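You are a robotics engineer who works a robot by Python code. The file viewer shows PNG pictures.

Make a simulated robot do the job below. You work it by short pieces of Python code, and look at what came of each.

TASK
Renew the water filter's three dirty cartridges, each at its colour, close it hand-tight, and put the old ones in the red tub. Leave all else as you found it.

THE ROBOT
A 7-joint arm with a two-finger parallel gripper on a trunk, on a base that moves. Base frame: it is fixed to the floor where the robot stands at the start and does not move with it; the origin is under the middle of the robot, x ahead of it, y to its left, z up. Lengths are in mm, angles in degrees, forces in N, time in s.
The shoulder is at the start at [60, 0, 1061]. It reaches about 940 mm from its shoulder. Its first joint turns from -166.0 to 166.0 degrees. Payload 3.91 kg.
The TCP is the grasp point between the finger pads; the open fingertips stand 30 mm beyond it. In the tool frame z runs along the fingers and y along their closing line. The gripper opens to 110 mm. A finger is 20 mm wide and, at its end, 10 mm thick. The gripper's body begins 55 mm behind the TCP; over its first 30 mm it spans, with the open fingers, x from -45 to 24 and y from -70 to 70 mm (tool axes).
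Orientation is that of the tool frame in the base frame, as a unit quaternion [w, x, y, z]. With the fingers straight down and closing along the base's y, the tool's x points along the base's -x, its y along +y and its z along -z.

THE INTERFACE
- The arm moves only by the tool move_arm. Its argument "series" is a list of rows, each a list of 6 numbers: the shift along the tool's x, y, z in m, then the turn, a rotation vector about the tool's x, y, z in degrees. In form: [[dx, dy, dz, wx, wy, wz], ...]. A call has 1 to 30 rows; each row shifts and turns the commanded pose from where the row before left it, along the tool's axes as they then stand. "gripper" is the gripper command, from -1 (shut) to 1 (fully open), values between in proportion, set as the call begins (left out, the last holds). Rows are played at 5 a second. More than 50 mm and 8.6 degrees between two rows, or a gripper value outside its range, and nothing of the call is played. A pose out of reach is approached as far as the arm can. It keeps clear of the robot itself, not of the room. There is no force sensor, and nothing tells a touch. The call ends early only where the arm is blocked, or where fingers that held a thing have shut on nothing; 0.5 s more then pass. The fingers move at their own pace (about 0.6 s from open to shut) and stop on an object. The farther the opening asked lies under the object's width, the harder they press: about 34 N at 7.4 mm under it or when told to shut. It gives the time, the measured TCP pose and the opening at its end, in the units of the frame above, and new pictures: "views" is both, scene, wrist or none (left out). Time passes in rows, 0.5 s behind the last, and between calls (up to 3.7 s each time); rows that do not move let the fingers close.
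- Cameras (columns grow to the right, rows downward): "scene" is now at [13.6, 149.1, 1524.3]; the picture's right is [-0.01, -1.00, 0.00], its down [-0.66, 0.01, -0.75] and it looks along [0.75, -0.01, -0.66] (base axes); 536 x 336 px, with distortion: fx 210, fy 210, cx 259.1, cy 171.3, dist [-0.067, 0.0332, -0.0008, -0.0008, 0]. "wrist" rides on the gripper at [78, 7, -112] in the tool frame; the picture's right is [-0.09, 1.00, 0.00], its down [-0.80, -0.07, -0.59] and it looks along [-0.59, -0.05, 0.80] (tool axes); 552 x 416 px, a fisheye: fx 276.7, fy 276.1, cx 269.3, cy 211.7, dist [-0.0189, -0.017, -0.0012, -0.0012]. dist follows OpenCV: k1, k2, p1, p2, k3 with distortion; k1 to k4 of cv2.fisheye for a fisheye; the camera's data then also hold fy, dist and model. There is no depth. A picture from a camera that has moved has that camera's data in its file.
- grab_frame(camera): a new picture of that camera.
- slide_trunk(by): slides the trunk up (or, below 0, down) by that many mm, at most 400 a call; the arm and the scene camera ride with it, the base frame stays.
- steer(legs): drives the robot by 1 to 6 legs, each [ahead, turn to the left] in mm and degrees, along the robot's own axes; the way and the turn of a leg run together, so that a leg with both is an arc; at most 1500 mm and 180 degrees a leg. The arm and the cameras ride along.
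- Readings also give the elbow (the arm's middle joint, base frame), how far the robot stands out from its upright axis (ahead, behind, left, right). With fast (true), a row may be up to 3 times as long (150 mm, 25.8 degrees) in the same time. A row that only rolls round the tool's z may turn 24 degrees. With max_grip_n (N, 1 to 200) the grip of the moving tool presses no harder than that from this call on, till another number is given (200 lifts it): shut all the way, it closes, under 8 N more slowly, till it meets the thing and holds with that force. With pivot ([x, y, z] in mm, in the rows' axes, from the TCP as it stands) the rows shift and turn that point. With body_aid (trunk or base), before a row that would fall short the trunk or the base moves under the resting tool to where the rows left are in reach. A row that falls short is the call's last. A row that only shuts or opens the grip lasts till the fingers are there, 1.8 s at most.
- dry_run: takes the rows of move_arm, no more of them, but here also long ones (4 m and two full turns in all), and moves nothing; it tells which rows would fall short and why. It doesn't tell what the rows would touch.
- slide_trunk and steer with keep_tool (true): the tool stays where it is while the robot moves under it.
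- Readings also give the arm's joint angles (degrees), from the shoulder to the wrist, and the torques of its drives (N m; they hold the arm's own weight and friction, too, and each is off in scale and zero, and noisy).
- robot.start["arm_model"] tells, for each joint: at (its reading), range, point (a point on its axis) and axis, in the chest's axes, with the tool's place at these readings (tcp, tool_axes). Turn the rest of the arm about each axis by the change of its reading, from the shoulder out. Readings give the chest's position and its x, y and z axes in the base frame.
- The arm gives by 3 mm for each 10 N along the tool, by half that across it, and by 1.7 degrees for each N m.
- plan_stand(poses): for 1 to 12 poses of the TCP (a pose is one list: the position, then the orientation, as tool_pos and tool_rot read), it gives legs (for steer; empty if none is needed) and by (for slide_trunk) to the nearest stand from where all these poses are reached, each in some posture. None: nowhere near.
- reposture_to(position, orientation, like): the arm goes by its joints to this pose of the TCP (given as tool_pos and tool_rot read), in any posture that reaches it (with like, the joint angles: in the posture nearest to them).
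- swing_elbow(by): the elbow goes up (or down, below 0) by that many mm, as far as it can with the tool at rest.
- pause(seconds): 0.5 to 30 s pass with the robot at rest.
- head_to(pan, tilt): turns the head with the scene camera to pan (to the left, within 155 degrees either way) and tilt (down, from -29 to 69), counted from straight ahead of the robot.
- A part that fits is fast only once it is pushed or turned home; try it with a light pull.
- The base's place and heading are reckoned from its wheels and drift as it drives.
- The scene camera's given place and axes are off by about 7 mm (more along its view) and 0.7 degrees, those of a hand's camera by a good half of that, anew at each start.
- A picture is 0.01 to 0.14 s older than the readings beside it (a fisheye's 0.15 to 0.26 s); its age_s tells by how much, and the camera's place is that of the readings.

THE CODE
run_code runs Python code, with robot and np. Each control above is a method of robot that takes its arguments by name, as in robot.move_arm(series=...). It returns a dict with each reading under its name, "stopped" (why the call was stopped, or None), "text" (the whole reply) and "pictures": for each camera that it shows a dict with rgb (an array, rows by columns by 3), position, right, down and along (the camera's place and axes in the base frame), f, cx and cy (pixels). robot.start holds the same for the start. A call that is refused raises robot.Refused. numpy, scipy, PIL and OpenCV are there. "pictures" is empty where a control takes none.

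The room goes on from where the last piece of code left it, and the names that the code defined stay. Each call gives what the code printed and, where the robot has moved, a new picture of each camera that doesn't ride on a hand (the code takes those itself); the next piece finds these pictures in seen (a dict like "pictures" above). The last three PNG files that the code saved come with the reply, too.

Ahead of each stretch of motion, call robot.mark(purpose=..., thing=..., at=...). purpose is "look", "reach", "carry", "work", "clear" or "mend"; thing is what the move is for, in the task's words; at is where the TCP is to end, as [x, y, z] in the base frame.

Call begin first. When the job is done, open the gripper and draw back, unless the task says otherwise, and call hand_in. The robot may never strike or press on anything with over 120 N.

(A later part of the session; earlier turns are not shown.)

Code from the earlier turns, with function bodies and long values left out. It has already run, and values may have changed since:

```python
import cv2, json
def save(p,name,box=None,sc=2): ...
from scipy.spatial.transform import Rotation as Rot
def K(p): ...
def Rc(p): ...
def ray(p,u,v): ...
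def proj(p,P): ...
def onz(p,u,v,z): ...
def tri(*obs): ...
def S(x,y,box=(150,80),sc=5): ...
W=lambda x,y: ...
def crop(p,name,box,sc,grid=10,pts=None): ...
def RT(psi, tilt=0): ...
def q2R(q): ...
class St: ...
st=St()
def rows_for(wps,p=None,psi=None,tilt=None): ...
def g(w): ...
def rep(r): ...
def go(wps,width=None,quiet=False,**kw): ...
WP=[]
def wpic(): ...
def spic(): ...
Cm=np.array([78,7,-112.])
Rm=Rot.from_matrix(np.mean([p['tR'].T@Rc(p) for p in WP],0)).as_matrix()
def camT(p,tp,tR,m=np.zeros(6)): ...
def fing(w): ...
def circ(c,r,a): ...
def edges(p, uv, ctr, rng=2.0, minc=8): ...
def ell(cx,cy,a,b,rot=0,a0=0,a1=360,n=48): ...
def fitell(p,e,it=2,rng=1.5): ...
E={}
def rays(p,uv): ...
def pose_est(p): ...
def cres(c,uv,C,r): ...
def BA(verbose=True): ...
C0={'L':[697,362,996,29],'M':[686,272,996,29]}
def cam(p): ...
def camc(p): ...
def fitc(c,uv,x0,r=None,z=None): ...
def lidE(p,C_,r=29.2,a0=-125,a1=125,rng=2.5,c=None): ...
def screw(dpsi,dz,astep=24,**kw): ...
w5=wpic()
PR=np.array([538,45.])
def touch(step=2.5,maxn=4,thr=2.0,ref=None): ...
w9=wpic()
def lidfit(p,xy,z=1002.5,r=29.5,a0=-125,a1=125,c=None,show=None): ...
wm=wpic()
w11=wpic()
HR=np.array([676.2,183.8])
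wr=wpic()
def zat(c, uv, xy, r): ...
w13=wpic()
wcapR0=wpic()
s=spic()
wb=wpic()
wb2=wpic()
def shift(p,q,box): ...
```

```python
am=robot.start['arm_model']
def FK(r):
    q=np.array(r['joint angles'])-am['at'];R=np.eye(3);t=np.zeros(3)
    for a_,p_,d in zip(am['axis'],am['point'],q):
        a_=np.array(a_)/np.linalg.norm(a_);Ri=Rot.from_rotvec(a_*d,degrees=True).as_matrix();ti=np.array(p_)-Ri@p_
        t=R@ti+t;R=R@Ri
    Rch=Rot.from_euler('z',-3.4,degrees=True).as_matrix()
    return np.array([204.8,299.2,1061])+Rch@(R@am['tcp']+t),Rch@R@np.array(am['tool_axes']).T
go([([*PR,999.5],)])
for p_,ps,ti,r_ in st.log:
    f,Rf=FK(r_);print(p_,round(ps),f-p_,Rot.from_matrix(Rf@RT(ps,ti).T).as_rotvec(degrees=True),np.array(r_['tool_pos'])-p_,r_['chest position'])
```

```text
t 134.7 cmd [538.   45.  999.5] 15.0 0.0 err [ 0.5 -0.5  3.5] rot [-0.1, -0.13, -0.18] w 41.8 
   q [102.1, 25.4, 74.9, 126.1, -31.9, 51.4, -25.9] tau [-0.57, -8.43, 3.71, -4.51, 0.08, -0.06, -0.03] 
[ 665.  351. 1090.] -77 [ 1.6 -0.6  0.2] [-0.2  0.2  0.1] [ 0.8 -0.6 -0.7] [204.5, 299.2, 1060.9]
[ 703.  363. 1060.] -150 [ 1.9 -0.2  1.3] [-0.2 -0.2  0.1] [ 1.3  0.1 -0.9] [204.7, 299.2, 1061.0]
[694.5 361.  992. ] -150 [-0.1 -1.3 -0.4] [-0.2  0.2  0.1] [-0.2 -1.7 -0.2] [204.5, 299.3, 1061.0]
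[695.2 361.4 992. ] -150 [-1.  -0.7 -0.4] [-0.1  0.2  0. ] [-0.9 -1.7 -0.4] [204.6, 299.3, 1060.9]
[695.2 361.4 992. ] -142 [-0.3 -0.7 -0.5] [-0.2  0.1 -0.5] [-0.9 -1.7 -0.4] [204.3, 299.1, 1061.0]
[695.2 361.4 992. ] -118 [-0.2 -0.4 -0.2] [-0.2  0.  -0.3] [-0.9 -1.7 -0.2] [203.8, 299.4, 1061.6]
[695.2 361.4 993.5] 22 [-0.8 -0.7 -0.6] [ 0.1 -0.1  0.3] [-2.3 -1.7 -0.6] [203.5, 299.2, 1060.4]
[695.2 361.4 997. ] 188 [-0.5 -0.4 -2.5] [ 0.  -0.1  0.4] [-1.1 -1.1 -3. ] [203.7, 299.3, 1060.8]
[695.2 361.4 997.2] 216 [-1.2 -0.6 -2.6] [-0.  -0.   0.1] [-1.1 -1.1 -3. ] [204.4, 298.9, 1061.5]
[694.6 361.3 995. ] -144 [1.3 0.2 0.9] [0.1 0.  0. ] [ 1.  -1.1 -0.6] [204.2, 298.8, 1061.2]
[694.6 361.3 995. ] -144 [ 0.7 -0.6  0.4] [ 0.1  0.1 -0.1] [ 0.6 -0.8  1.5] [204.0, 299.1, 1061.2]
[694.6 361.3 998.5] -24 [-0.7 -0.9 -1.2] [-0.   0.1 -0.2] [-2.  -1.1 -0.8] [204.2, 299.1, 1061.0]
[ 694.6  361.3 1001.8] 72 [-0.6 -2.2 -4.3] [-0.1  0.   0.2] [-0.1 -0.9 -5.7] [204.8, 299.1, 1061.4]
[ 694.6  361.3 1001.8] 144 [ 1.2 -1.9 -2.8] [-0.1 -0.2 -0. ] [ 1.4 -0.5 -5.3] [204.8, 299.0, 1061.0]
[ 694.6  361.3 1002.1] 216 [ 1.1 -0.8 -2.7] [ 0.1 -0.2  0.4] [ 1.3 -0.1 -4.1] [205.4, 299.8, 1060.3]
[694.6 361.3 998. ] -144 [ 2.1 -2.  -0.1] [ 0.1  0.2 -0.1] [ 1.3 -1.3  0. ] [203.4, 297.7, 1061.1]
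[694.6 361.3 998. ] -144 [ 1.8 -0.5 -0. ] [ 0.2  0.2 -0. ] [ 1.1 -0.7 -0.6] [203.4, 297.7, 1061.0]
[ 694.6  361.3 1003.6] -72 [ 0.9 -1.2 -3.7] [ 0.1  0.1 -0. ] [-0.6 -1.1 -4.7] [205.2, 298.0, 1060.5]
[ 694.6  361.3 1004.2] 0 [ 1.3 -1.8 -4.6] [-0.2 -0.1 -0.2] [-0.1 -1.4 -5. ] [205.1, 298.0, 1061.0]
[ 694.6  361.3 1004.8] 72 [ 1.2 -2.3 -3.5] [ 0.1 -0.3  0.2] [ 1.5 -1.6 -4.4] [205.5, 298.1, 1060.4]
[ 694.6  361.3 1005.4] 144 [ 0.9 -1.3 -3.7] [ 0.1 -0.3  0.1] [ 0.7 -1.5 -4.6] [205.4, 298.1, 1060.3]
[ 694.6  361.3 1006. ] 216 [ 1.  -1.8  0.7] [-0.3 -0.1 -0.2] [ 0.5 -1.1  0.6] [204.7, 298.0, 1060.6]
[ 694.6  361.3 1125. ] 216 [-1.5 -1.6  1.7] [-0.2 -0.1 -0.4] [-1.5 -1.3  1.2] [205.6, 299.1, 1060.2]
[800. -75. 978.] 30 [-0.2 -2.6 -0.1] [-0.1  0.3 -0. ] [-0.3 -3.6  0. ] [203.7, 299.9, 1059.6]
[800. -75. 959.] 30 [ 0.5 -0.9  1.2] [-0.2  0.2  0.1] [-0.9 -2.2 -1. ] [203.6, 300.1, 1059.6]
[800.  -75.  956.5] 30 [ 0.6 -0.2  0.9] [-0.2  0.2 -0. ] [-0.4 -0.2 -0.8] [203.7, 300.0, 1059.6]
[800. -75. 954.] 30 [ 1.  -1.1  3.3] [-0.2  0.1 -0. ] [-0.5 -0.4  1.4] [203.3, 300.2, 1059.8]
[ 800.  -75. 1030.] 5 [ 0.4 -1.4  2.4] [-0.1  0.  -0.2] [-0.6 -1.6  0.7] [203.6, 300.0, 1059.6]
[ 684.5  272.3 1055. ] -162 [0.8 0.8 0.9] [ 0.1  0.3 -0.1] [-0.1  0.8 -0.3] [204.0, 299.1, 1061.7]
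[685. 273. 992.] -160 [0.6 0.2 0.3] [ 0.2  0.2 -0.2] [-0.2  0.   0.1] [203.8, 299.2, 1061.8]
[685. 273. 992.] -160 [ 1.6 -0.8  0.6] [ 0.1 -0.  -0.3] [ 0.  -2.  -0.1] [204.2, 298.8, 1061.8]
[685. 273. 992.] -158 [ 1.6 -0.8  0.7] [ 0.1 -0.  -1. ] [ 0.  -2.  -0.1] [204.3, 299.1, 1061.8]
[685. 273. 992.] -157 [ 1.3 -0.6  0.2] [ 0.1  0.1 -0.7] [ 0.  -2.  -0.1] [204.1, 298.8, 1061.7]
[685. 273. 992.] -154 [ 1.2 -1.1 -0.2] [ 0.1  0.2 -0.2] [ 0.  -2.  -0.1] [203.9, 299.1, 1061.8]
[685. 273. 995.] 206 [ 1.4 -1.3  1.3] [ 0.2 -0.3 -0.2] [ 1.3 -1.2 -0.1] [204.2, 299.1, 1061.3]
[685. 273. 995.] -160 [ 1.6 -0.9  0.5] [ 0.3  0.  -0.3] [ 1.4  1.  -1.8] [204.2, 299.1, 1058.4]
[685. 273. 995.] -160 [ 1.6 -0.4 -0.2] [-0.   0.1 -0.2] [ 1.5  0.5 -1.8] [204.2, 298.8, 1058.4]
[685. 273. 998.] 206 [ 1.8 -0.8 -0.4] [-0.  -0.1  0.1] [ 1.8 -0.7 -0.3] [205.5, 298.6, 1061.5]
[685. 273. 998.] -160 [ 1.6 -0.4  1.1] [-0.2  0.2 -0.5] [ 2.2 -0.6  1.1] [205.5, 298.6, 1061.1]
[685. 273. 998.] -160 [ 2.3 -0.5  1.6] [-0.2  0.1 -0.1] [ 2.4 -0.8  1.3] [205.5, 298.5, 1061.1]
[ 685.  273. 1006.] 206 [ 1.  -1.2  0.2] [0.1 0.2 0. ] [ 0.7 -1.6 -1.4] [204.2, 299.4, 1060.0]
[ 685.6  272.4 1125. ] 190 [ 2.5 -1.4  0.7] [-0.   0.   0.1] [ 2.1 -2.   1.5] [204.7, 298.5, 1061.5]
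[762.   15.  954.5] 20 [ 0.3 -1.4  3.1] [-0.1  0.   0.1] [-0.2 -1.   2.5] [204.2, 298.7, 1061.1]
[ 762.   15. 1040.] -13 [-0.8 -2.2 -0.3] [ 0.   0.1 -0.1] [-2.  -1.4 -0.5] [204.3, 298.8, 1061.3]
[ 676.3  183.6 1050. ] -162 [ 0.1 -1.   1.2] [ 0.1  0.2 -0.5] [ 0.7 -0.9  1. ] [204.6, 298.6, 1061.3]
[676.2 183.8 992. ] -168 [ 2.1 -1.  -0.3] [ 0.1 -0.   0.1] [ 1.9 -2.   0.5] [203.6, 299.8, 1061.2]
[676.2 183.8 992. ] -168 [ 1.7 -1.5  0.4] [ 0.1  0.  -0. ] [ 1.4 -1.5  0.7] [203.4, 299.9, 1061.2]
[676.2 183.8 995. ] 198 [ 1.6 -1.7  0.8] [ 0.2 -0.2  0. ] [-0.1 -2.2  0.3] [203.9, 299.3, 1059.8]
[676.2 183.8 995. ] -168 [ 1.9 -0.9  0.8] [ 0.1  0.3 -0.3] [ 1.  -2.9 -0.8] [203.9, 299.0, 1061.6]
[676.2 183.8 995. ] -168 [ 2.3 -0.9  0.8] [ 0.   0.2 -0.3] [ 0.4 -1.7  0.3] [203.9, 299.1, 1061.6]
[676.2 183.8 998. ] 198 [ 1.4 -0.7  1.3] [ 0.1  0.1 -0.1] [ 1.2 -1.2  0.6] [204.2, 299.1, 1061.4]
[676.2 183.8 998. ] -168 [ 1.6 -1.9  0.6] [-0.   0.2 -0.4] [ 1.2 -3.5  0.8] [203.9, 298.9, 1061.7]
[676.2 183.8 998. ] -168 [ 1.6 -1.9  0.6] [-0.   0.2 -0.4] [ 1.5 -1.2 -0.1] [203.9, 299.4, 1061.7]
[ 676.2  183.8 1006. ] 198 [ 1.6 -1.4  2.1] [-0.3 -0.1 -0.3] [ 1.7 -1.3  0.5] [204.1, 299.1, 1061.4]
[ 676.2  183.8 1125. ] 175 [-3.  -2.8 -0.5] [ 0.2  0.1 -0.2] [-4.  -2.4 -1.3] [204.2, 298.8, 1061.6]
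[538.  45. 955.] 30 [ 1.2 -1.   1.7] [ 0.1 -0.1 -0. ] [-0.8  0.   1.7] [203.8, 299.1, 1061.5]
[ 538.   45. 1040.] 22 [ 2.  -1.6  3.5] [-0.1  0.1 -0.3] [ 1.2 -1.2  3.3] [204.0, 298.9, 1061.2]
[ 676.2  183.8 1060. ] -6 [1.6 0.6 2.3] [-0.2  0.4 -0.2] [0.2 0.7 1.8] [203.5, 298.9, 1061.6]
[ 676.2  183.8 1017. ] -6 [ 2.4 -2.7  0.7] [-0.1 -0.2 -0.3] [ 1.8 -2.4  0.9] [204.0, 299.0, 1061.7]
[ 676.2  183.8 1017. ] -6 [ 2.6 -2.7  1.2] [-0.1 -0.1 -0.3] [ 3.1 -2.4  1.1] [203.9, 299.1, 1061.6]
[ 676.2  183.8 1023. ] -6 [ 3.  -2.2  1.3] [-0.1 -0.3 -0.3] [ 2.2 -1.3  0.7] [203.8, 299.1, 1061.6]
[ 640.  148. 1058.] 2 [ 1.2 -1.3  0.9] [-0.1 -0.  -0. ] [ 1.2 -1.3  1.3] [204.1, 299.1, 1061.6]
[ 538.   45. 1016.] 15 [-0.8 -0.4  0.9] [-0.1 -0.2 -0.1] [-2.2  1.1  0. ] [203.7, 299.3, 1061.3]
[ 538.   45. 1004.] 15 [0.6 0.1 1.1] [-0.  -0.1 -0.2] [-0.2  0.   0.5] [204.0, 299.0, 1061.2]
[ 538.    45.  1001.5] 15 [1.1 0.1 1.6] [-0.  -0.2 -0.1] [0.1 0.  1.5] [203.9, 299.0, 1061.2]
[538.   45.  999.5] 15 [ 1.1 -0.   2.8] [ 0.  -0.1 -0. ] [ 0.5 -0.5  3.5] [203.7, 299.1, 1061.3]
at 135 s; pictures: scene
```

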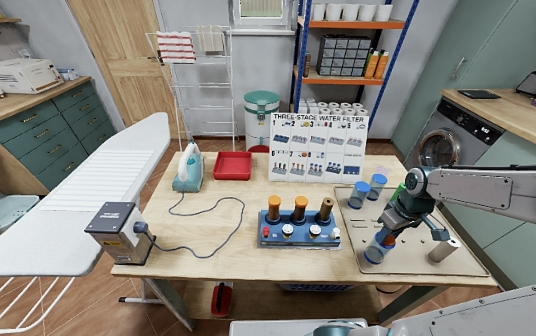

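```python
def meas(r=None):
    r=r or st.r;return (np.array(r['tool_pos'])+FK(r)[0]-[.7,.1,.7])/2
def wpic():
    p=robot.grab_frame(camera='wrist')['pictures']['wrist'];p['tp']=meas();p['tR']=Rot.from_matrix([q2R(st.r['tool_rot']),FK(st.r)[1]]).mean().as_matrix();p['cmd']=(st.p.copy(),st.psi,st.tilt);WP.append(p);return p
def pose_est(p):
    R2=Rc(p)@Rm.T;R=Rot.from_matrix([p['tR'],R2]).mean().as_matrix()
    return (2*p['tp']+p['position']-R@Cm)/3,R
def rep(r):
    e=Rot.from_matrix(q2R(r['tool_rot'])@RT(st.psi,st.tilt).T).as_rotvec(degrees=True)
    print('t',r['time_s'],'cmd',st.p,round(st.psi,1),round(st.tilt,1),'at',meas(r),'err',meas(r)-st.p,'rot',[round(float(x),2) for x in e],'w',r['gripper_width'],'\n   q',r['joint angles'],'tau',r['joint torques'])
SL,SM,SR=np.array([694.6,360.3]),np.array([685.8,271.7]),np.array([677.1,182.6])
BI=np.array([.3,-1.0])  # mean of reading minus command
robot.mark(purpose='clear',thing='cap of the right cartridge',at=[*PR,1040])
go([(None,),([*PR,1020],None,None,20),([545,52,1048],12)],width=56)
w14=wpic()
robot.mark(purpose='reach',thing='dirty right cartridge',at=[*HR,985])
go([([*HR,1048],-6)])
w15=wpic()
crop(w14,'a.png',(180,50,360,210),5);crop(w15,'b.png',(180,50,360,210),5)
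def topfit(p,xy,z,r=18,hole=6,show=None,a0=-175,a1=175):
    c=cam(p);out=[];ee=[]
    for rr in(r,hole):
        if not rr: continue
        C_=np.array([*xy,z],float)
        for rng in(4,2.5,1.5):
            e=lidE(p,C_,rr,a0,a1,rng,c);f=fitc(c,e,[*C_,rr],z=z);C_=f[0][:3]
        print('r',rr,f,'rel tool',C_-pose_est(p)[0]);out.append(C_);ee.append(e);xy=C_[:2]
    if show:
        u,v=proj(c,C_)[0].astype(int);crop(p,show,(u-70,v-70,u+70,v+50),6,pts=np.concatenate(ee))
    return np.mean(out,0)
topfit(w15,SR,993,show='b.png');topfit(w15,SR,996)
```

```text
t 136.2 cmd [ 545.   52. 1048.] 12.0 0.0 at [ 546.    51.2 1047.9] err [ 1.  -0.8 -0.1] rot [-0.09, -0.24, -0.18] w 56.0 
   q [108.0, 21.3, 82.5, 122.4, -25.4, 57.1, -26.9] tau [-0.46, -6.66, 3.9, -6.06, -0.08, -0.09, 0.06]
t 137.6 cmd [ 676.2  183.8 1048. ] -6.0 0.0 at [ 675.5  181.6 1050.7] err [-0.7 -2.2  2.7] rot [0.12, 0.11, -0.19] w 56.0 
   q [65.4, 24.0, 65.8, 112.3, -25.2, 60.2, 14.4] tau [-0.49, -11.0, 4.55, -6.24, 0.12, -0.08, 0.02]
r 18 (array([677.5, 182.4, 993. ,  17.6]), 0.48, 9) rel tool [  2.6   0.5 -57.2]
r 6 (array([680.8, 185.3, 993. ,   6.3]), 0.14, 44) rel tool [  5.9   3.3 -57.2]
r 18 (array([679.2, 185.4, 996. ,  18. ]), 0.36, 39) rel tool [  4.3   3.5 -54.2]
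r 6 (array([679.3, 185.5, 996. ,   6.2]), 0.15, 44) rel tool [  4.5   3.5 -54.2]
at 138 s; pictures: scene, a.png, b.png
```

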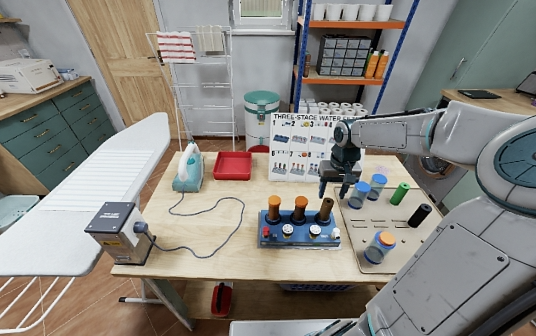

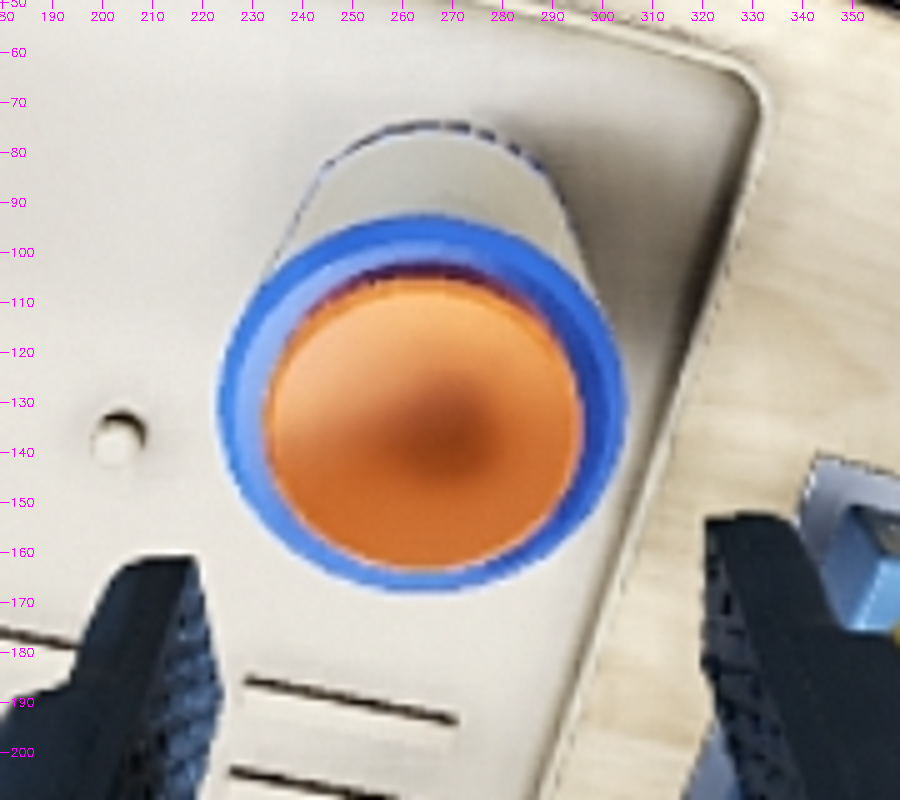

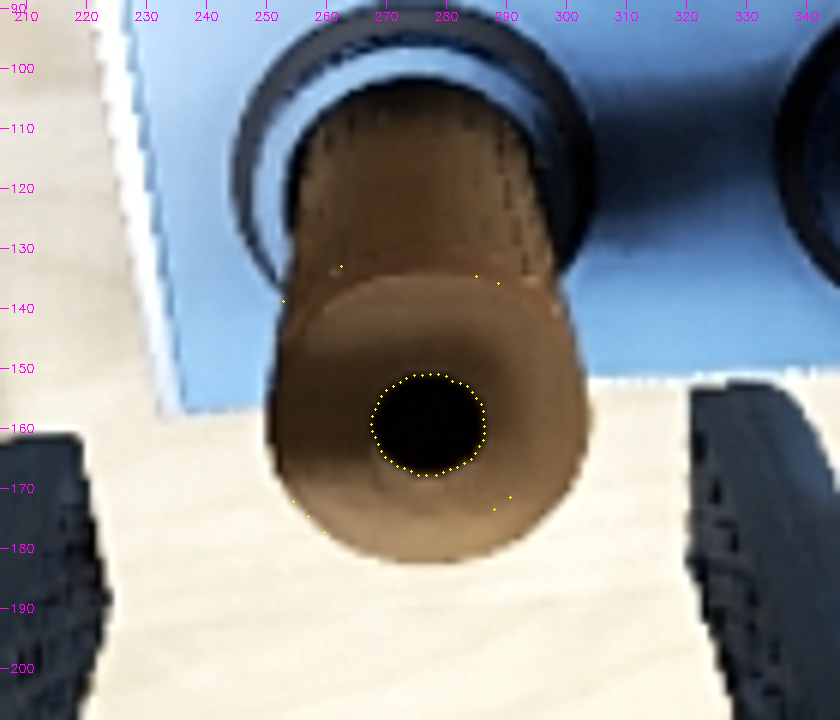

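```python
def ringfit(p,xy,z=894,r=31.,fixr=False,a=80,rngs=(3,2,1.5),show=None,ret=False):
    c=cam(p);C_=np.array([*xy,z],float)
    for rng in rngs:
        e=lidE(p,C_,r,-a,a,rng,c);f=fitc(c,e,[*C_,r],z=z,r=r if fixr else None);C_=f[0][:3];r=f[0][3]
    if show:
        u,v=proj(c,C_)[0].astype(int);crop(p,show,(u-70,v-60,u+70,v+80),6,pts=e)
    return (f,e) if ret else f
ix=lambda p:[i for i,q in enumerate(WP) if q is p][0]
for nm,p,S_,k in [('w13R',w13,SR,'oR'),('w15R',w15,SR+2,'oR'),('cap0R',wcapR0,SR,'oR'),('wrR',wr,SR,'oR'),('w13M',w13,SM,'oM'),('w15M',w15,SM+2,'oM'),('w11M',w11,SM,'oM'),('wrM',wr,SM,'oM'),('wmM',wm,SM,'oM'),('w9L',w9,SL,'oL'),('wmL',wm,SL,'oL'),('w5L',w5,SL,'oL'),('w13L',w13,SL,'oL')]:
    f,e=ringfit(p,S_,ret=True);print(nm,f);E[ix(p),k]=e
ringfit(w15,SR+2,show='a.png');ringfit(wr,SR,show='b.png')
C0.update(R=[*SR,1002,29.5],oR=[*SR,894,31],oM=[*SM,894,31],oL=[*SL,894,31])
M2,P,C=BA()
```

```text
w13R (array([677.5, 184.6, 894. ,  30.1]), 0.14, 44)
w15R (array([680.4, 185. , 894. ,  30. ]), 0.12, 44)
cap0R (array([678.2, 181.8, 894. ,  30.1]), 0.19, 44)
wrR (array([675.7, 183.5, 894. ,  30. ]), 0.12, 44)
w13M (array([687.6, 274.5, 894. ,  30.1]), 0.11, 44)
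w15M (array([690. , 274.8, 894. ,  30.1]), 0.12, 44)
w11M (array([685.9, 274. , 894. ,  30.4]), 0.19, 40)
wrM (array([685.5, 273.7, 894. ,  30.1]), 0.12, 44)
wmM (array([684.9, 271.9, 894. ,  30.1]), 0.13, 44)
w9L (array([690.9, 364.6, 894. ,  34.8]), 0.47, 26)
wmL (array([694.6, 362.3, 894. ,  30.4]), 0.12, 44)
w5L (array([693.6, 360.5, 894. ,  30.2]), 0.08, 44)
w13L (array([692.7, 355.9, 894. ,  25.6]), 0.78, 17)
cost 109.82177819144557 m [-4.22 -1.18  2.06  0.17 -0.04 -0.35] [0.76 0.45 1.18 0.17 0.14 0.13] fg [-0.3   0.41 -0.06]
[[ 0.01  0.34  0.06 -0.01 -0.08 -0.03]
 [ 0.27  1.25 -0.28 -0.02  0.01  0.29]
 [ 0.15 -0.72 -0.43  0.42  0.04  0.  ]
 [-0.27  0.16  0.49 -0.01 -0.07 -0.05]
 [ 0.6   0.31 -0.04  0.05 -0.08  0.  ]
 [-0.35 -1.63 -0.09 -0.05  0.03  0.01]
 [ 0.04 -0.23 -0.34 -0.06 -0.   -0.03]
 [-0.59  0.06  0.04  0.01  0.03  0.03]
 [ 0.09  0.41 -0.16  0.05 -0.01  0.  ]
 [ 0.51 -0.83  0.88 -0.   -0.05  0.12]
 [ 0.2   1.75  0.04  0.05 -0.01 -0.  ]
 [-1.7  -1.01  0.16 -0.04  0.07 -0.04]]
gL [620.81 323.95 935.86] [0.64 0.69 1.78]
gR [611.67 235.29 936.35] [0.8  1.39 2.59]
red [628.66 393.4  930.67] [0.65 0.69 1.72]
IN [625.67 364.38 895.14] [0.73 0.75 2.72]
pFL [601.88 424.87 861.75] [0.91 0.84 2.43]
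pBL [755.95 409.55 860.35] [0.79 0.79 3.57]
bFL [609.15 413.78 893.08] [0.78 0.85 2.76]
bBL [739.92 399.69 890.33] [0.68 0.71 2.92]
green [ 759.07 -157.02  962.72] [2.24 6.2  3.03]
black [ 649.92 -169.02  962.18] [1.86 5.86 2.97]
L [ 694.82  361.08 1001.74   29.38] [0.41 0.47 1.11 0.17]
M [ 685.07  272.57 1002.88   29.17] [0.4  0.55 1.16 0.17]
R [ 726.38  194.4  1112.72    8.96] [ 93208.26  19244.21 200801.47  37510.5 ]
oL [694.45 360.84 893.78  30.23] [0.67 0.77 2.05 0.31]
oM [686.31 271.73 900.24  29.42] [0.43 0.57 1.85 0.23]
oR [677.02 183.97 899.67  29.31] [0.42 0.53 2.08 0.23]
at 138 s; pictures: a.png, b.png
```

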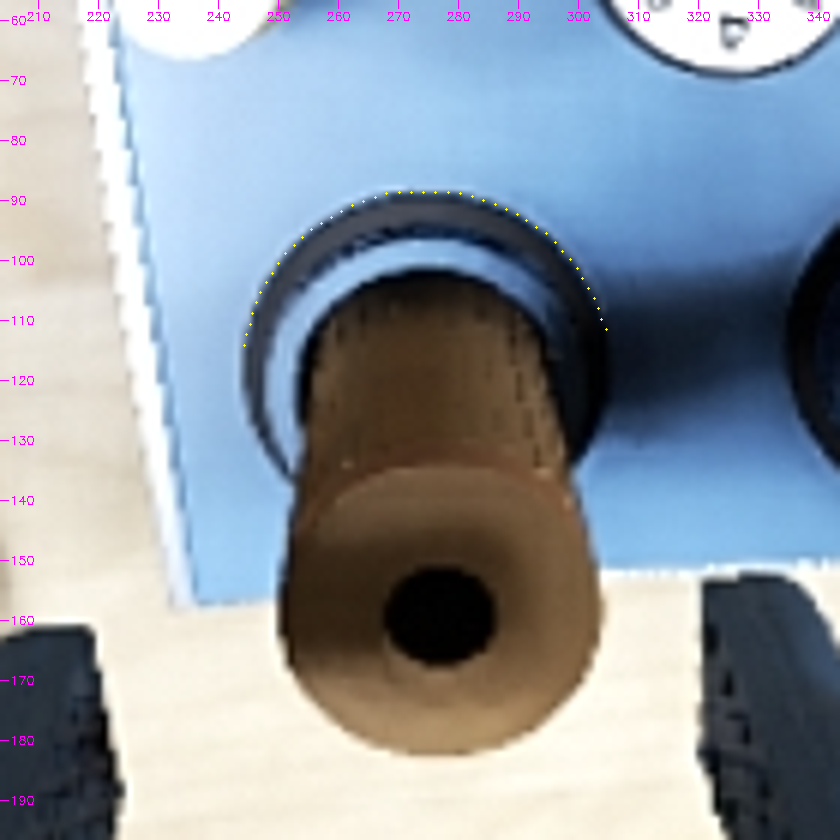

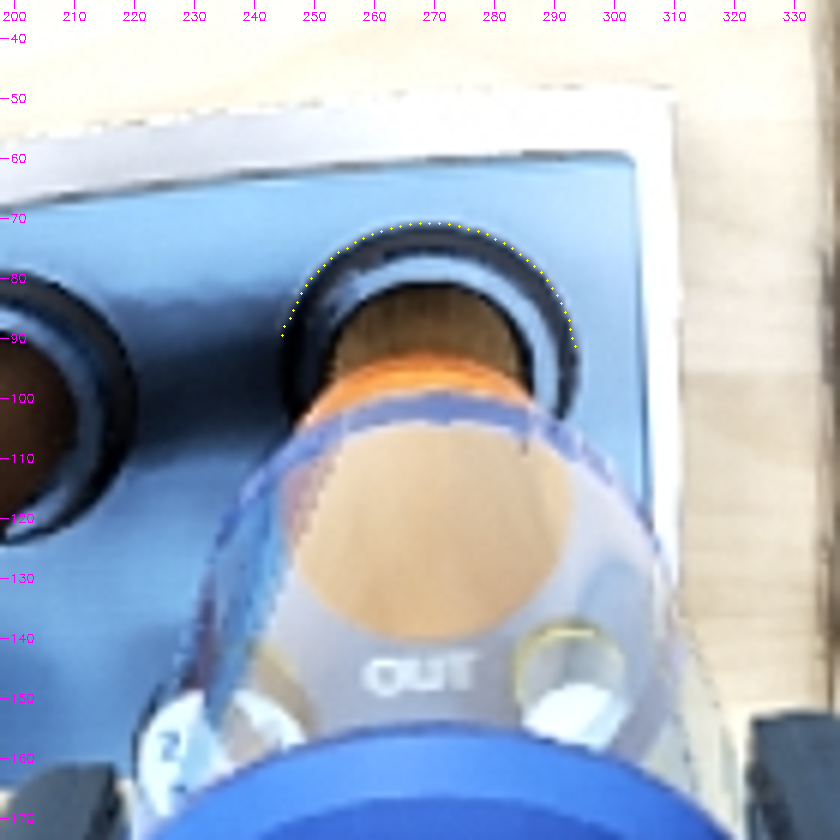

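```python
for k in list(E):
    if k[1]=='oL' and WP[k[0]] is w9 or k[1]=='oL' and WP[k[0]] is w13: del E[k]
for (i,k),e in sorted(E.items(),key=lambda t:t[0][::-1]):
    if k[0]=='o':
        p=WP[i];x0=[*C0[k][:2],895,30]
        mixp=camT(p,p['cmd'][0],pose_est(p)[1],M2)
        print(k,i,round(p['cmd'][1]),'read',fitc(camT(p,*pose_est(p),M2),e,x0,z=895)[0][[0,1,3]],'cmd',fitc(camT(p,p['cmd'][0],RT(*p['cmd'][1:]),M2),e,x0,z=895)[0][[0,1,3]],'mix',fitc(mixp,e,x0,z=895)[0][[0,1,3]])
```

```text
oL 13 216 read [693.8 360.5  30. ] cmd [694.8 362.5  29.9] mix [695.5 361.6  29.9]
oL 20 190 read [694.4 361.5  30.2] cmd [692.6 363.6  30.1] mix [692.6 363.4  30.1]
oM 20 190 read [685.1 271.8  29.9] cmd [683.3 274.1  29.8] mix [683.2 273.9  29.8]
oM 23 -162 read [685.7 273.2  30.2] cmd [685.5 274.   30. ] mix [685.6 274.1  30. ]
oM 26 175 read [685.2 272.9  29.9] cmd [689.  275.2  30. ] mix [688.7 275.8  30. ]
oM 29 -6 read [687.1 273.9  29.9] cmd [686.5 273.1  29.7] mix [686.  272.9  29.7]
oM 37 -6 read [689.5 274.2  29.8] cmd [690.3 275.1  29.5] mix [690.1 275.4  29.6]
oR 26 175 read [675.8 183.4  29.8] cmd [679.7 185.2  29.9] mix [679.1 185.8  29.9]
oR 29 -6 read [677.4 184.7  29.8] cmd [677.2 184.3  29.6] mix [676.3 184.2  29.6]
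oR 31 -6 read [678.  181.8  29.8] cmd [674.6 184.8  29.7] mix [674.8 184.4  29.7]
oR 37 -6 read [680.2 185.1  29.7] cmd [681.4 186.7  29.5] mix [680.9 187.   29.5]
at 138 s; pictures: none, as the robot has not moved
```

```python
M=M2
SL,SM,SR=np.array([694.6,361.0]),np.array([686.0,272.6]),np.array([677.3,183.9])
go([([*(SR-BI),1020],),([*(SR-BI),985],None,None,20)],width=56)
wa=wpic();topfit(wa,SR,995,show='a.png');print(ringfit(wa,SR,895,30))
go([(None,)],width=0)
wgR=wpic()
robot.mark(purpose='work',thing='dirty right cartridge',at=[*SR,1020])
go([([*(SR-BI),991],None,None,3)])
wb=wpic()
crop(wgR,'b.png',(180,70,360,250),5);crop(wb,'c.png',(180,70,360,250),5)
```

```text
t 138.7 cmd [677.  184.9 985. ] -6.0 0.0 at [677.  183.1 986.9] err [ 0.  -1.8  1.9] rot [0.1, -0.23, -0.07] w 56.0 
   q [59.6, 29.5, 59.7, 116.8, -32.5, 52.0, 20.6] tau [0.06, -12.11, 4.62, -5.59, 0.04, 0.03, 0.01]
r 18 (array([676. , 183. , 995. ,  17.7]), 0.36, 42) rel tool [-1.4 -0.2  8.7]
r 6 (array([676. , 183. , 995. ,   6.1]), 0.19, 44) rel tool [-1.4 -0.2  8.7]
(array([677.2, 182.5, 895. ,  29.6]), 0.19, 44)
t 139.2 cmd [677.  184.9 985. ] -6.0 0.0 at [677.  182.6 986.8] err [-0.  -2.3  1.8] rot [0.1, -0.23, -0.07] w 35.8 
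   q [59.6, 29.5, 59.6, 116.8, -32.5, 52.0, 20.5] tau [-0.66, -12.86, 4.61, -5.06, 0.01, -0.18, 0.09]
t 139.9 cmd [677.  184.9 991. ] -6.0 0.0 at [676.5 183.3 991.8] err [-0.5 -1.6  0.8] rot [-0.13, -0.22, -0.19] w 35.8 
   q [60.0, 28.7, 60.1, 116.8, -32.0, 52.4, 20.2] tau [-1.7, -12.5, 5.47, -5.05, 0.48, 0.07, 0.08]
at 140 s; pictures: scene, a.png, b.png, c.png
```

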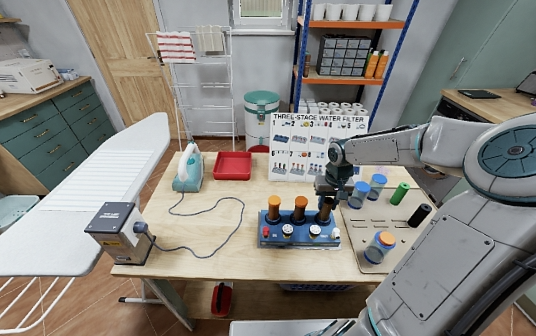

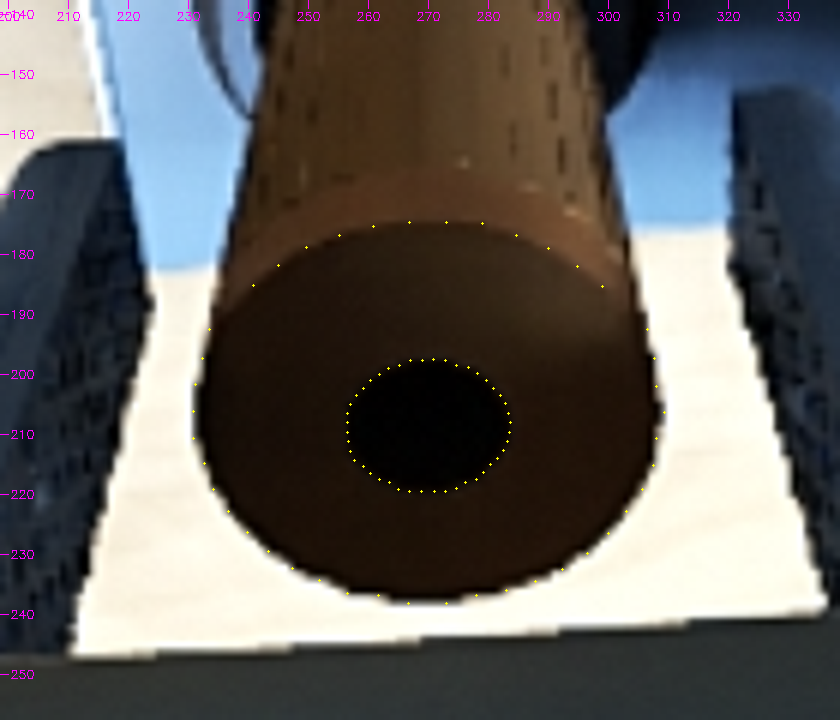

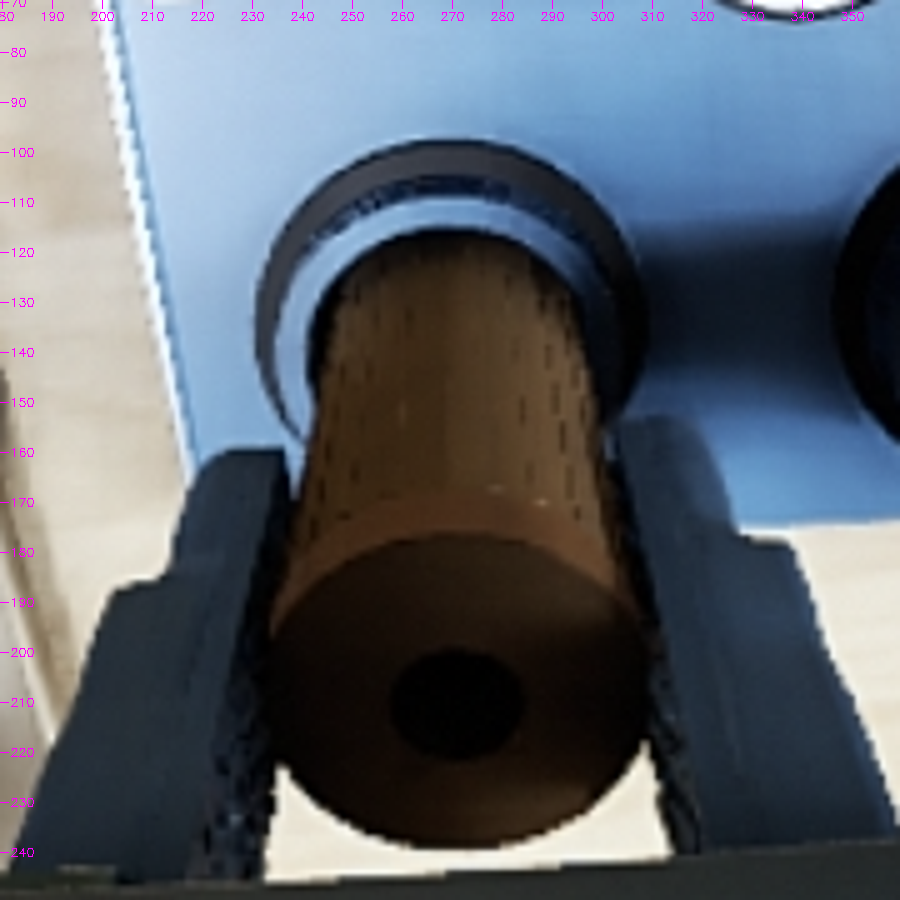

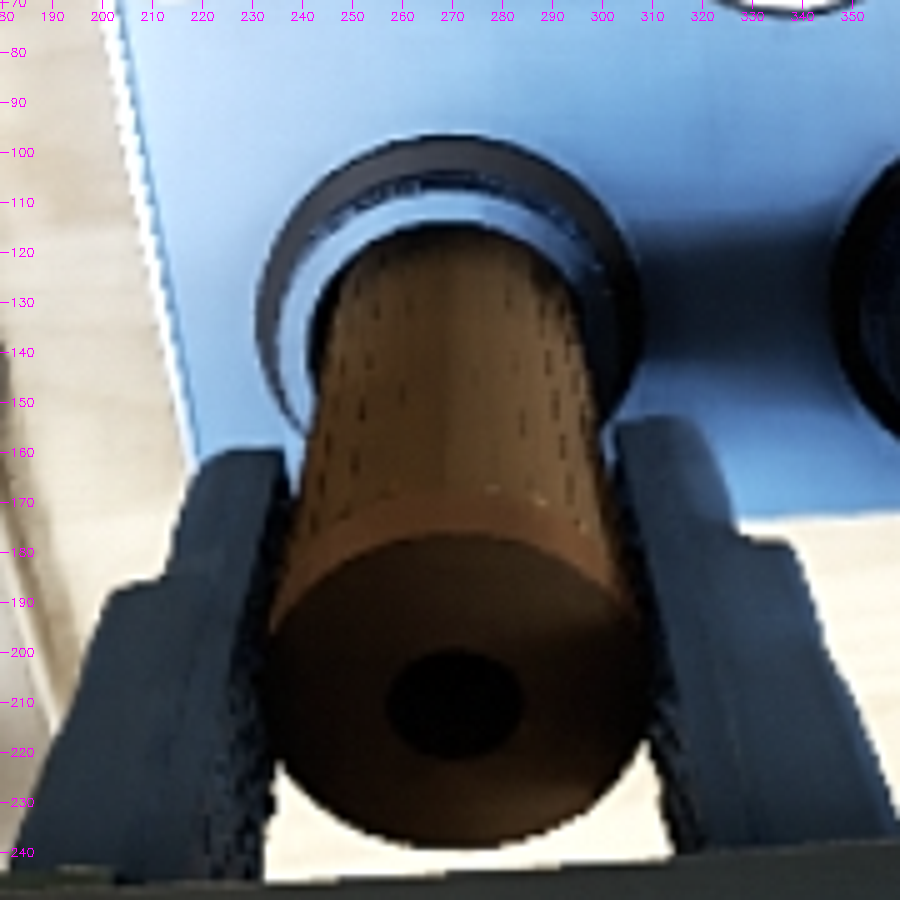

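```python
OR_=np.array([716,-62.])
go([([*(SR-BI),1015],None,None,8),([*(SR-BI),1045],None,None,30),([674,140,1055],-6)])
wsR=wpic()
robot.mark(purpose='carry',thing='dirty right cartridge',at=[*OR_,955])
go([([675,10,1055],-10),([705,-52,1030],-10),([*OR_,995],-10),([*OR_,966],None,None,29),([*OR_,954],None,None,4)])
wb=wpic();crop(wsR,'a.png',(240,60,400,200),7);save(wb,'b.png')
```

```text
t 141.6 cmd [ 674.  140. 1055.] -6.0 0.0 at [ 672.2  139.4 1056.4] err [-1.8 -0.6  1.4] rot [0.11, -0.12, -0.19] w 35.8 
   q [69.7, 25.1, 65.4, 110.1, -25.9, 61.4, 9.2] tau [-0.43, -11.39, 4.22, -6.94, -0.06, -0.14, 0.06]
t 143.8 cmd [716. -62. 954.] -10.0 0.0 at [716.4 -63.1 955.2] err [ 0.4 -1.1  1.2] rot [0.02, 0.23, 0.02] w 35.8 
   q [65.7, 49.5, 50.2, 86.0, -40.6, 63.9, -0.5] tau [-0.03, -20.35, 6.31, -5.22, 0.06, -0.17, 0.01]
at 144 s; pictures: scene, a.png, b.png
```

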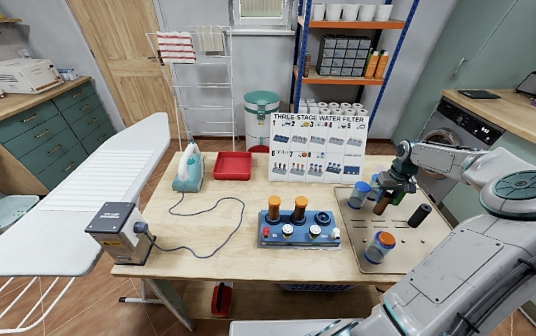

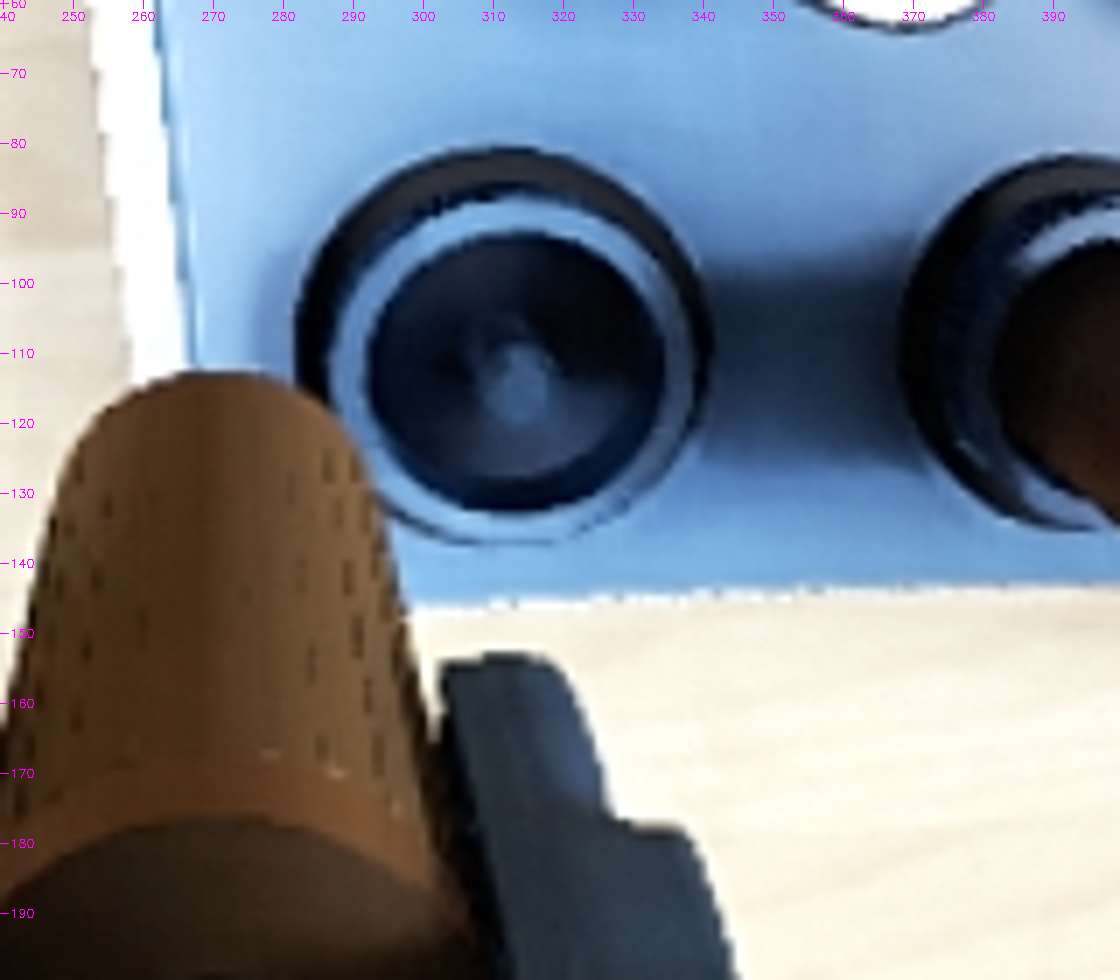

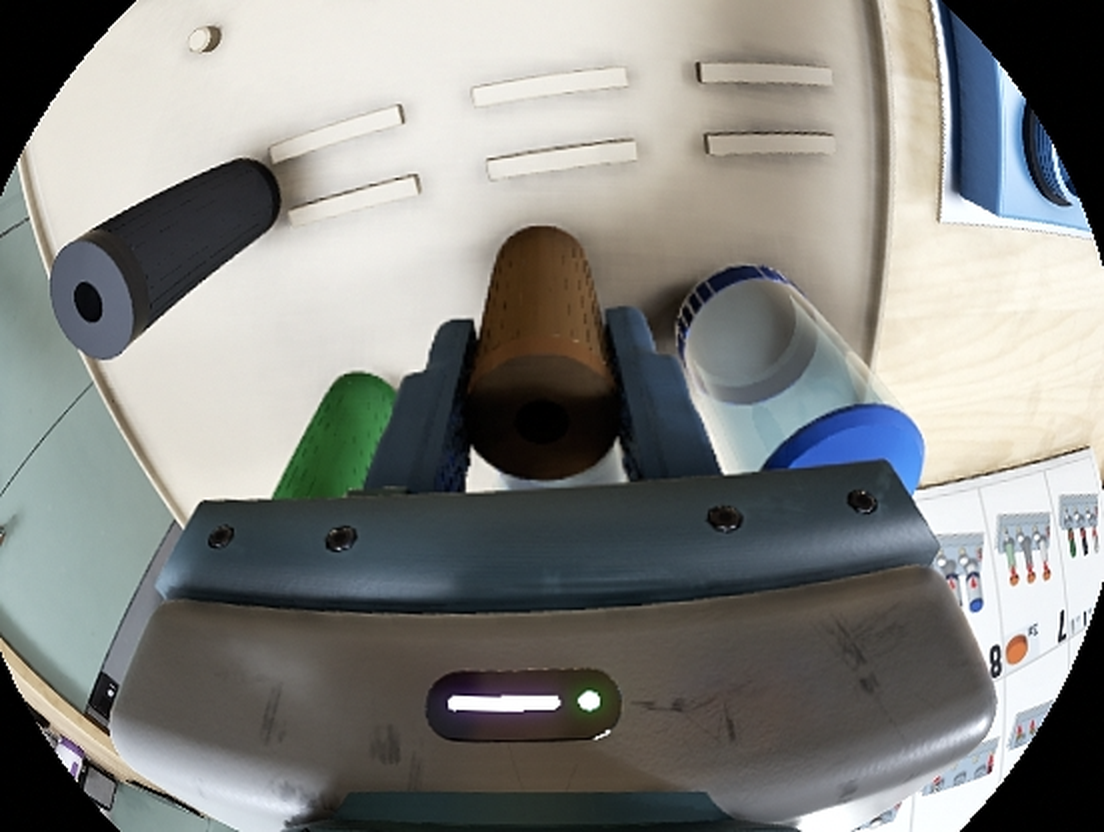

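```python
print(touch(2,3,1.8))
```

```text
t 144.2 cmd [716. -62. 952.] -10.0 0.0 at [716.3 -63.4 955. ] err [ 0.3 -1.4  3. ] rot [0.01, 0.11, -0.1] w 35.8 
   q [65.7, 49.5, 50.1, 86.0, -40.6, 63.8, -0.5] tau [-0.45, -17.67, 5.09, -4.34, -0.01, -0.26, 0.06]
True
at 144 s; pictures: scene
```

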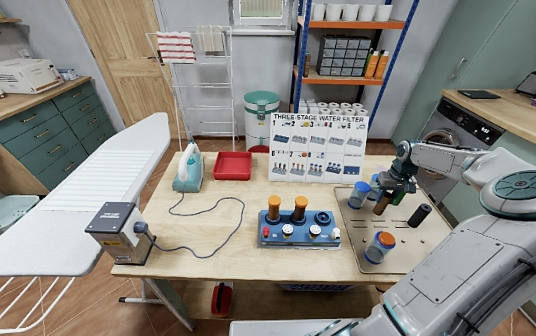

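```python
NG=np.array([757,-157.])
robot.mark(purpose='clear',thing='dirty right cartridge',at=[*OR_,1020])
go([(None,),([*OR_,985],None,None,17),([*OR_,1018],)],width=56,quiet=True)
w16=wpic()
robot.mark(purpose='reach',thing='new green cartridge',at=[*NG,955])
go([([*(NG-BI),1015],-10)])
w17=wpic();topfit(w16,OR_,963.5,show='b.png');G=topfit(w17,NG,963.5,show='a.png');save(w17,'c.png')
```

```text
t 147.0 cmd [ 756.7 -156.  1015. ] -10.0 0.0 at [ 756.1 -155.  1017.9] err [-0.6  1.   2.9] rot [0.24, 0.09, 0.02] w 56.4 
   q [58.3, 58.0, 48.1, 53.0, -39.4, 82.4, -14.9] tau [-0.07, -24.43, 4.96, -5.39, -0.06, -0.09, 0.06]
r 18 (array([715.9, -62.8, 963.5,  17.9]), 0.3, 42) rel tool [ -2.    0.9 -54.6]
r 6 (array([716. , -62.8, 963.5,   6.1]), 0.14, 44) rel tool [ -1.9   0.9 -54.6]
r 18 (array([ 758.6, -161.3,  963.5,   18.1]), 0.57, 20) rel tool [  2.3  -7.1 -54.3]
r 6 (array([ 759.1, -161.8,  963.5,    6.1]), 0.18, 44) rel tool [  2.8  -7.6 -54.3]
at 147 s; pictures: scene, b.png, a.png, c.png
```

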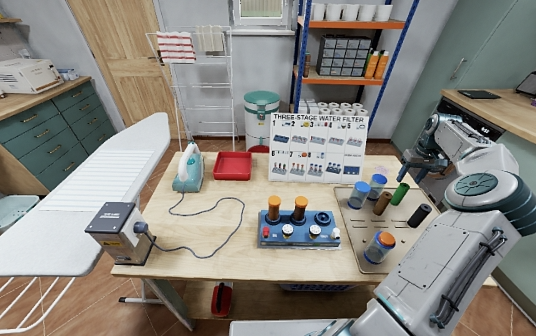

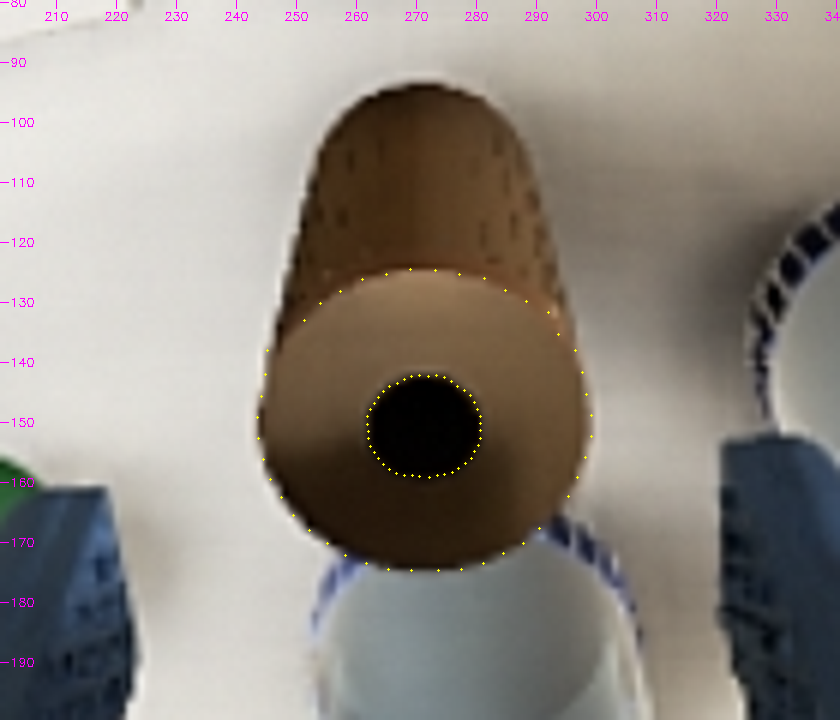

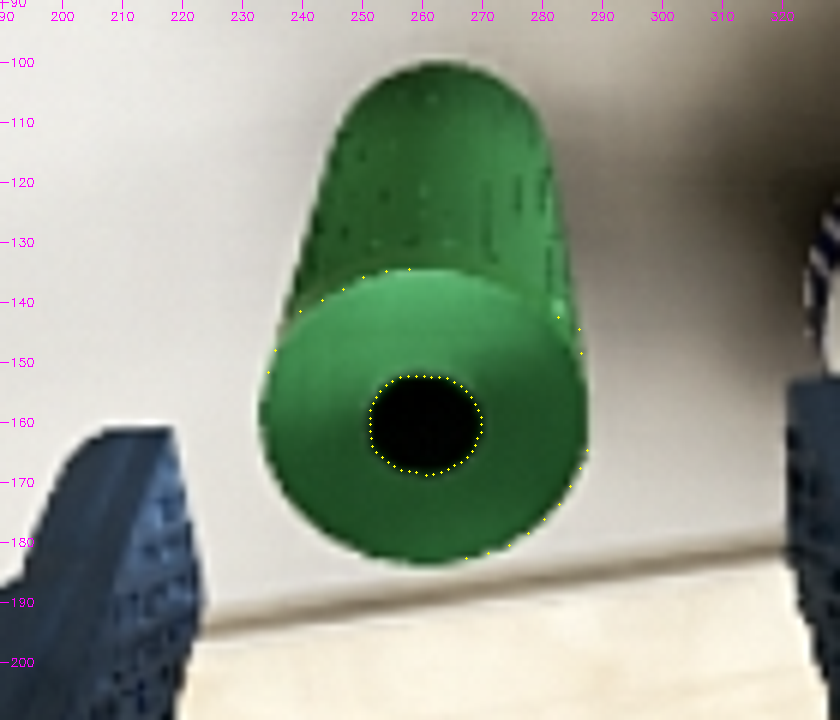

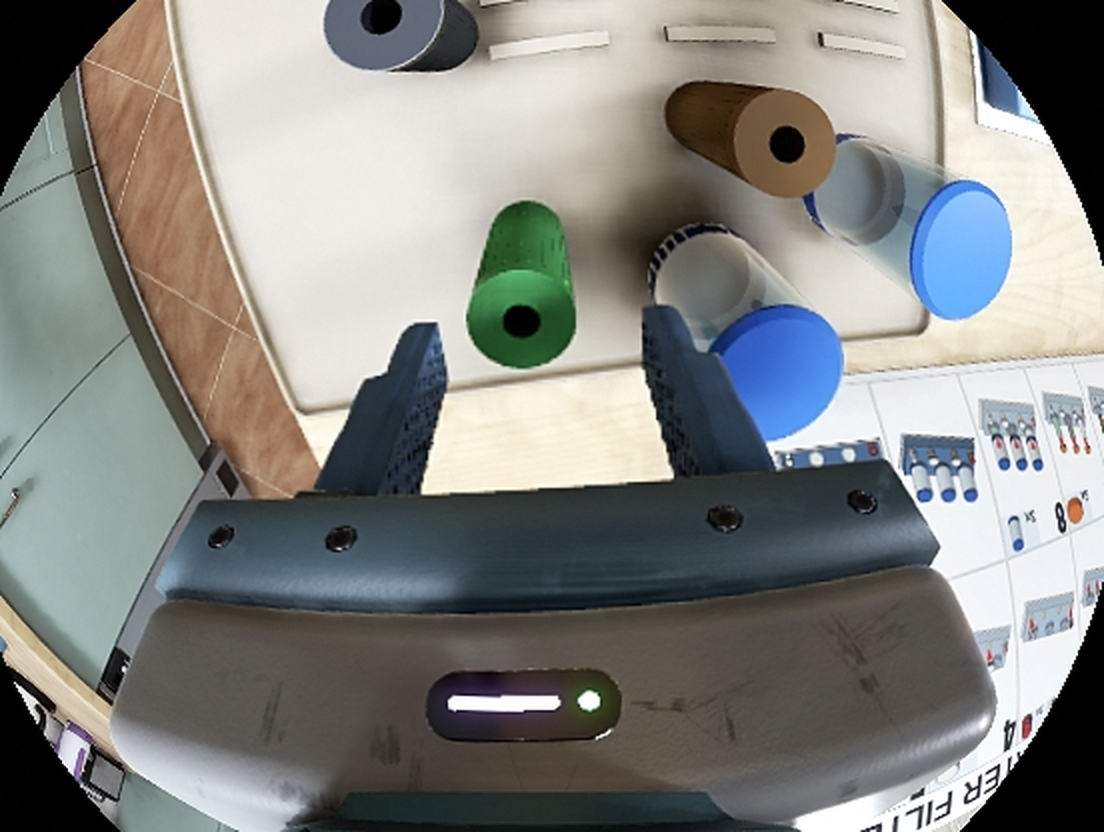

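```python
NG=np.array([758.5,-160.5])
go([([*(NG-BI),995],),([*(NG-BI),953.5],None,None,21)],width=56)
wa=wpic();G=topfit(wa,NG,963.5)
d=G[:2]-pose_est(wa)[0][:2];assert np.linalg.norm(d)<5
go([(st.p+[*(d if np.linalg.norm(d)>1.5 else (0,0)),0],)],width=0)
robot.mark(purpose='carry',thing='new green cartridge',at=[*SR,987])
go([(st.p+[0,0,20],),([752,-155,1040],),([740,-135,1078],),([690,110,1078],-6),([*(SR-BI),1045],-6),([*(SR-BI),1012],-6)])
wa=wpic()
tp=pose_est(wa)[0];topfit(wa,tp[:2],tp[2]+8.7);f=ringfit(wa,SR,895,29.7,fixr=True,show='a.png');print(f,f[0][:3]-tp)
f=ringfit(wgR,SR,895,29.7,fixr=True);print('ref',f[0][:3]-pose_est(wgR)[0]);topfit(wgR,SR,pose_est(wgR)[0][2]+8.7)
def botfit(p,dz=-91.3,r=17.8,a=70):
    tp=pose_est(p)[0];f=ringfit(p,tp[:2],tp[2]+dz,r,fixr=True,a=a,rngs=(2.5,1.5));return f[0][:2]-tp[:2],f[1:]
print('bottom',botfit(wa),'old',botfit(wsR))
```

```text
t 148.0 cmd [ 758.2 -159.5  953.5] -10.0 0.0 at [ 757.9 -160.2  954.4] err [-0.3 -0.7  0.9] rot [-0.01, -0.11, -0.1] w 56.4 
   q [59.0, 62.2, 47.4, 56.2, -42.1, 76.3, -13.3] tau [0.09, -24.75, 5.75, -5.23, 0.02, -0.14, 0.07]
r 18 (array([ 756.3, -158.2,  963.5,   17.8]), 0.42, 40) rel tool [-1.7  2.1  9.1]
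r 6 (array([ 756.5, -158.3,  963.5,    6.2]), 0.25, 44) rel tool [-1.5  2.   9.1]
t 148.6 cmd [ 756.6 -157.4  953.5] -10.0 0.0 at [ 757.1 -158.6  954.9] err [ 0.6 -1.2  1.4] rot [-0.01, -0.11, -0.1] w 34.6 
   q [59.3, 61.7, 47.5, 57.3, -42.0, 75.9, -12.9] tau [-0.65, -25.26, 5.78, -6.28, 0.03, 0.05, -0.01]
t 151.8 cmd [ 677.   184.9 1012. ] -6.0 0.0 at [ 677.   182.7 1009.7] err [ 0.  -2.2 -2.3] rot [0.11, -0.01, -0.19] w 34.6 
   q [61.5, 27.2, 61.6, 115.5, -29.5, 54.5, 18.2] tau [-0.71, -11.79, 4.39, -6.26, 0.0, 0.02, 0.06]
r 18 (array([ 678. ,  182.6, 1018.3,   18.2]), 0.29, 40) rel tool [ 0.9 -0.3  8.7]
r 6 (array([ 678.1,  182.6, 1018.3,    6.3]), 0.2, 43) rel tool [ 1.  -0.3  8.7]
(array([677.4, 181.7, 895. ,  29.7]), 0.21, 44) [   0.2   -1.2 -114.6]
ref [ -0.   -0.7 -91.1]
r 18 (array([677.1, 182.8, 994.8,  17.9]), 0.38, 38) rel tool [-0.3  0.1  8.7]
r 6 (array([677.2, 182.8, 994.8,   6.3]), 0.28, 35) rel tool [-0.2  0.1  8.7]
bottom (array([0.6, 0.1]), (0.23, 43)) old (array([ 0.1, -0.1]), (0.26, 42))
at 152 s; pictures: scene, a.png
```

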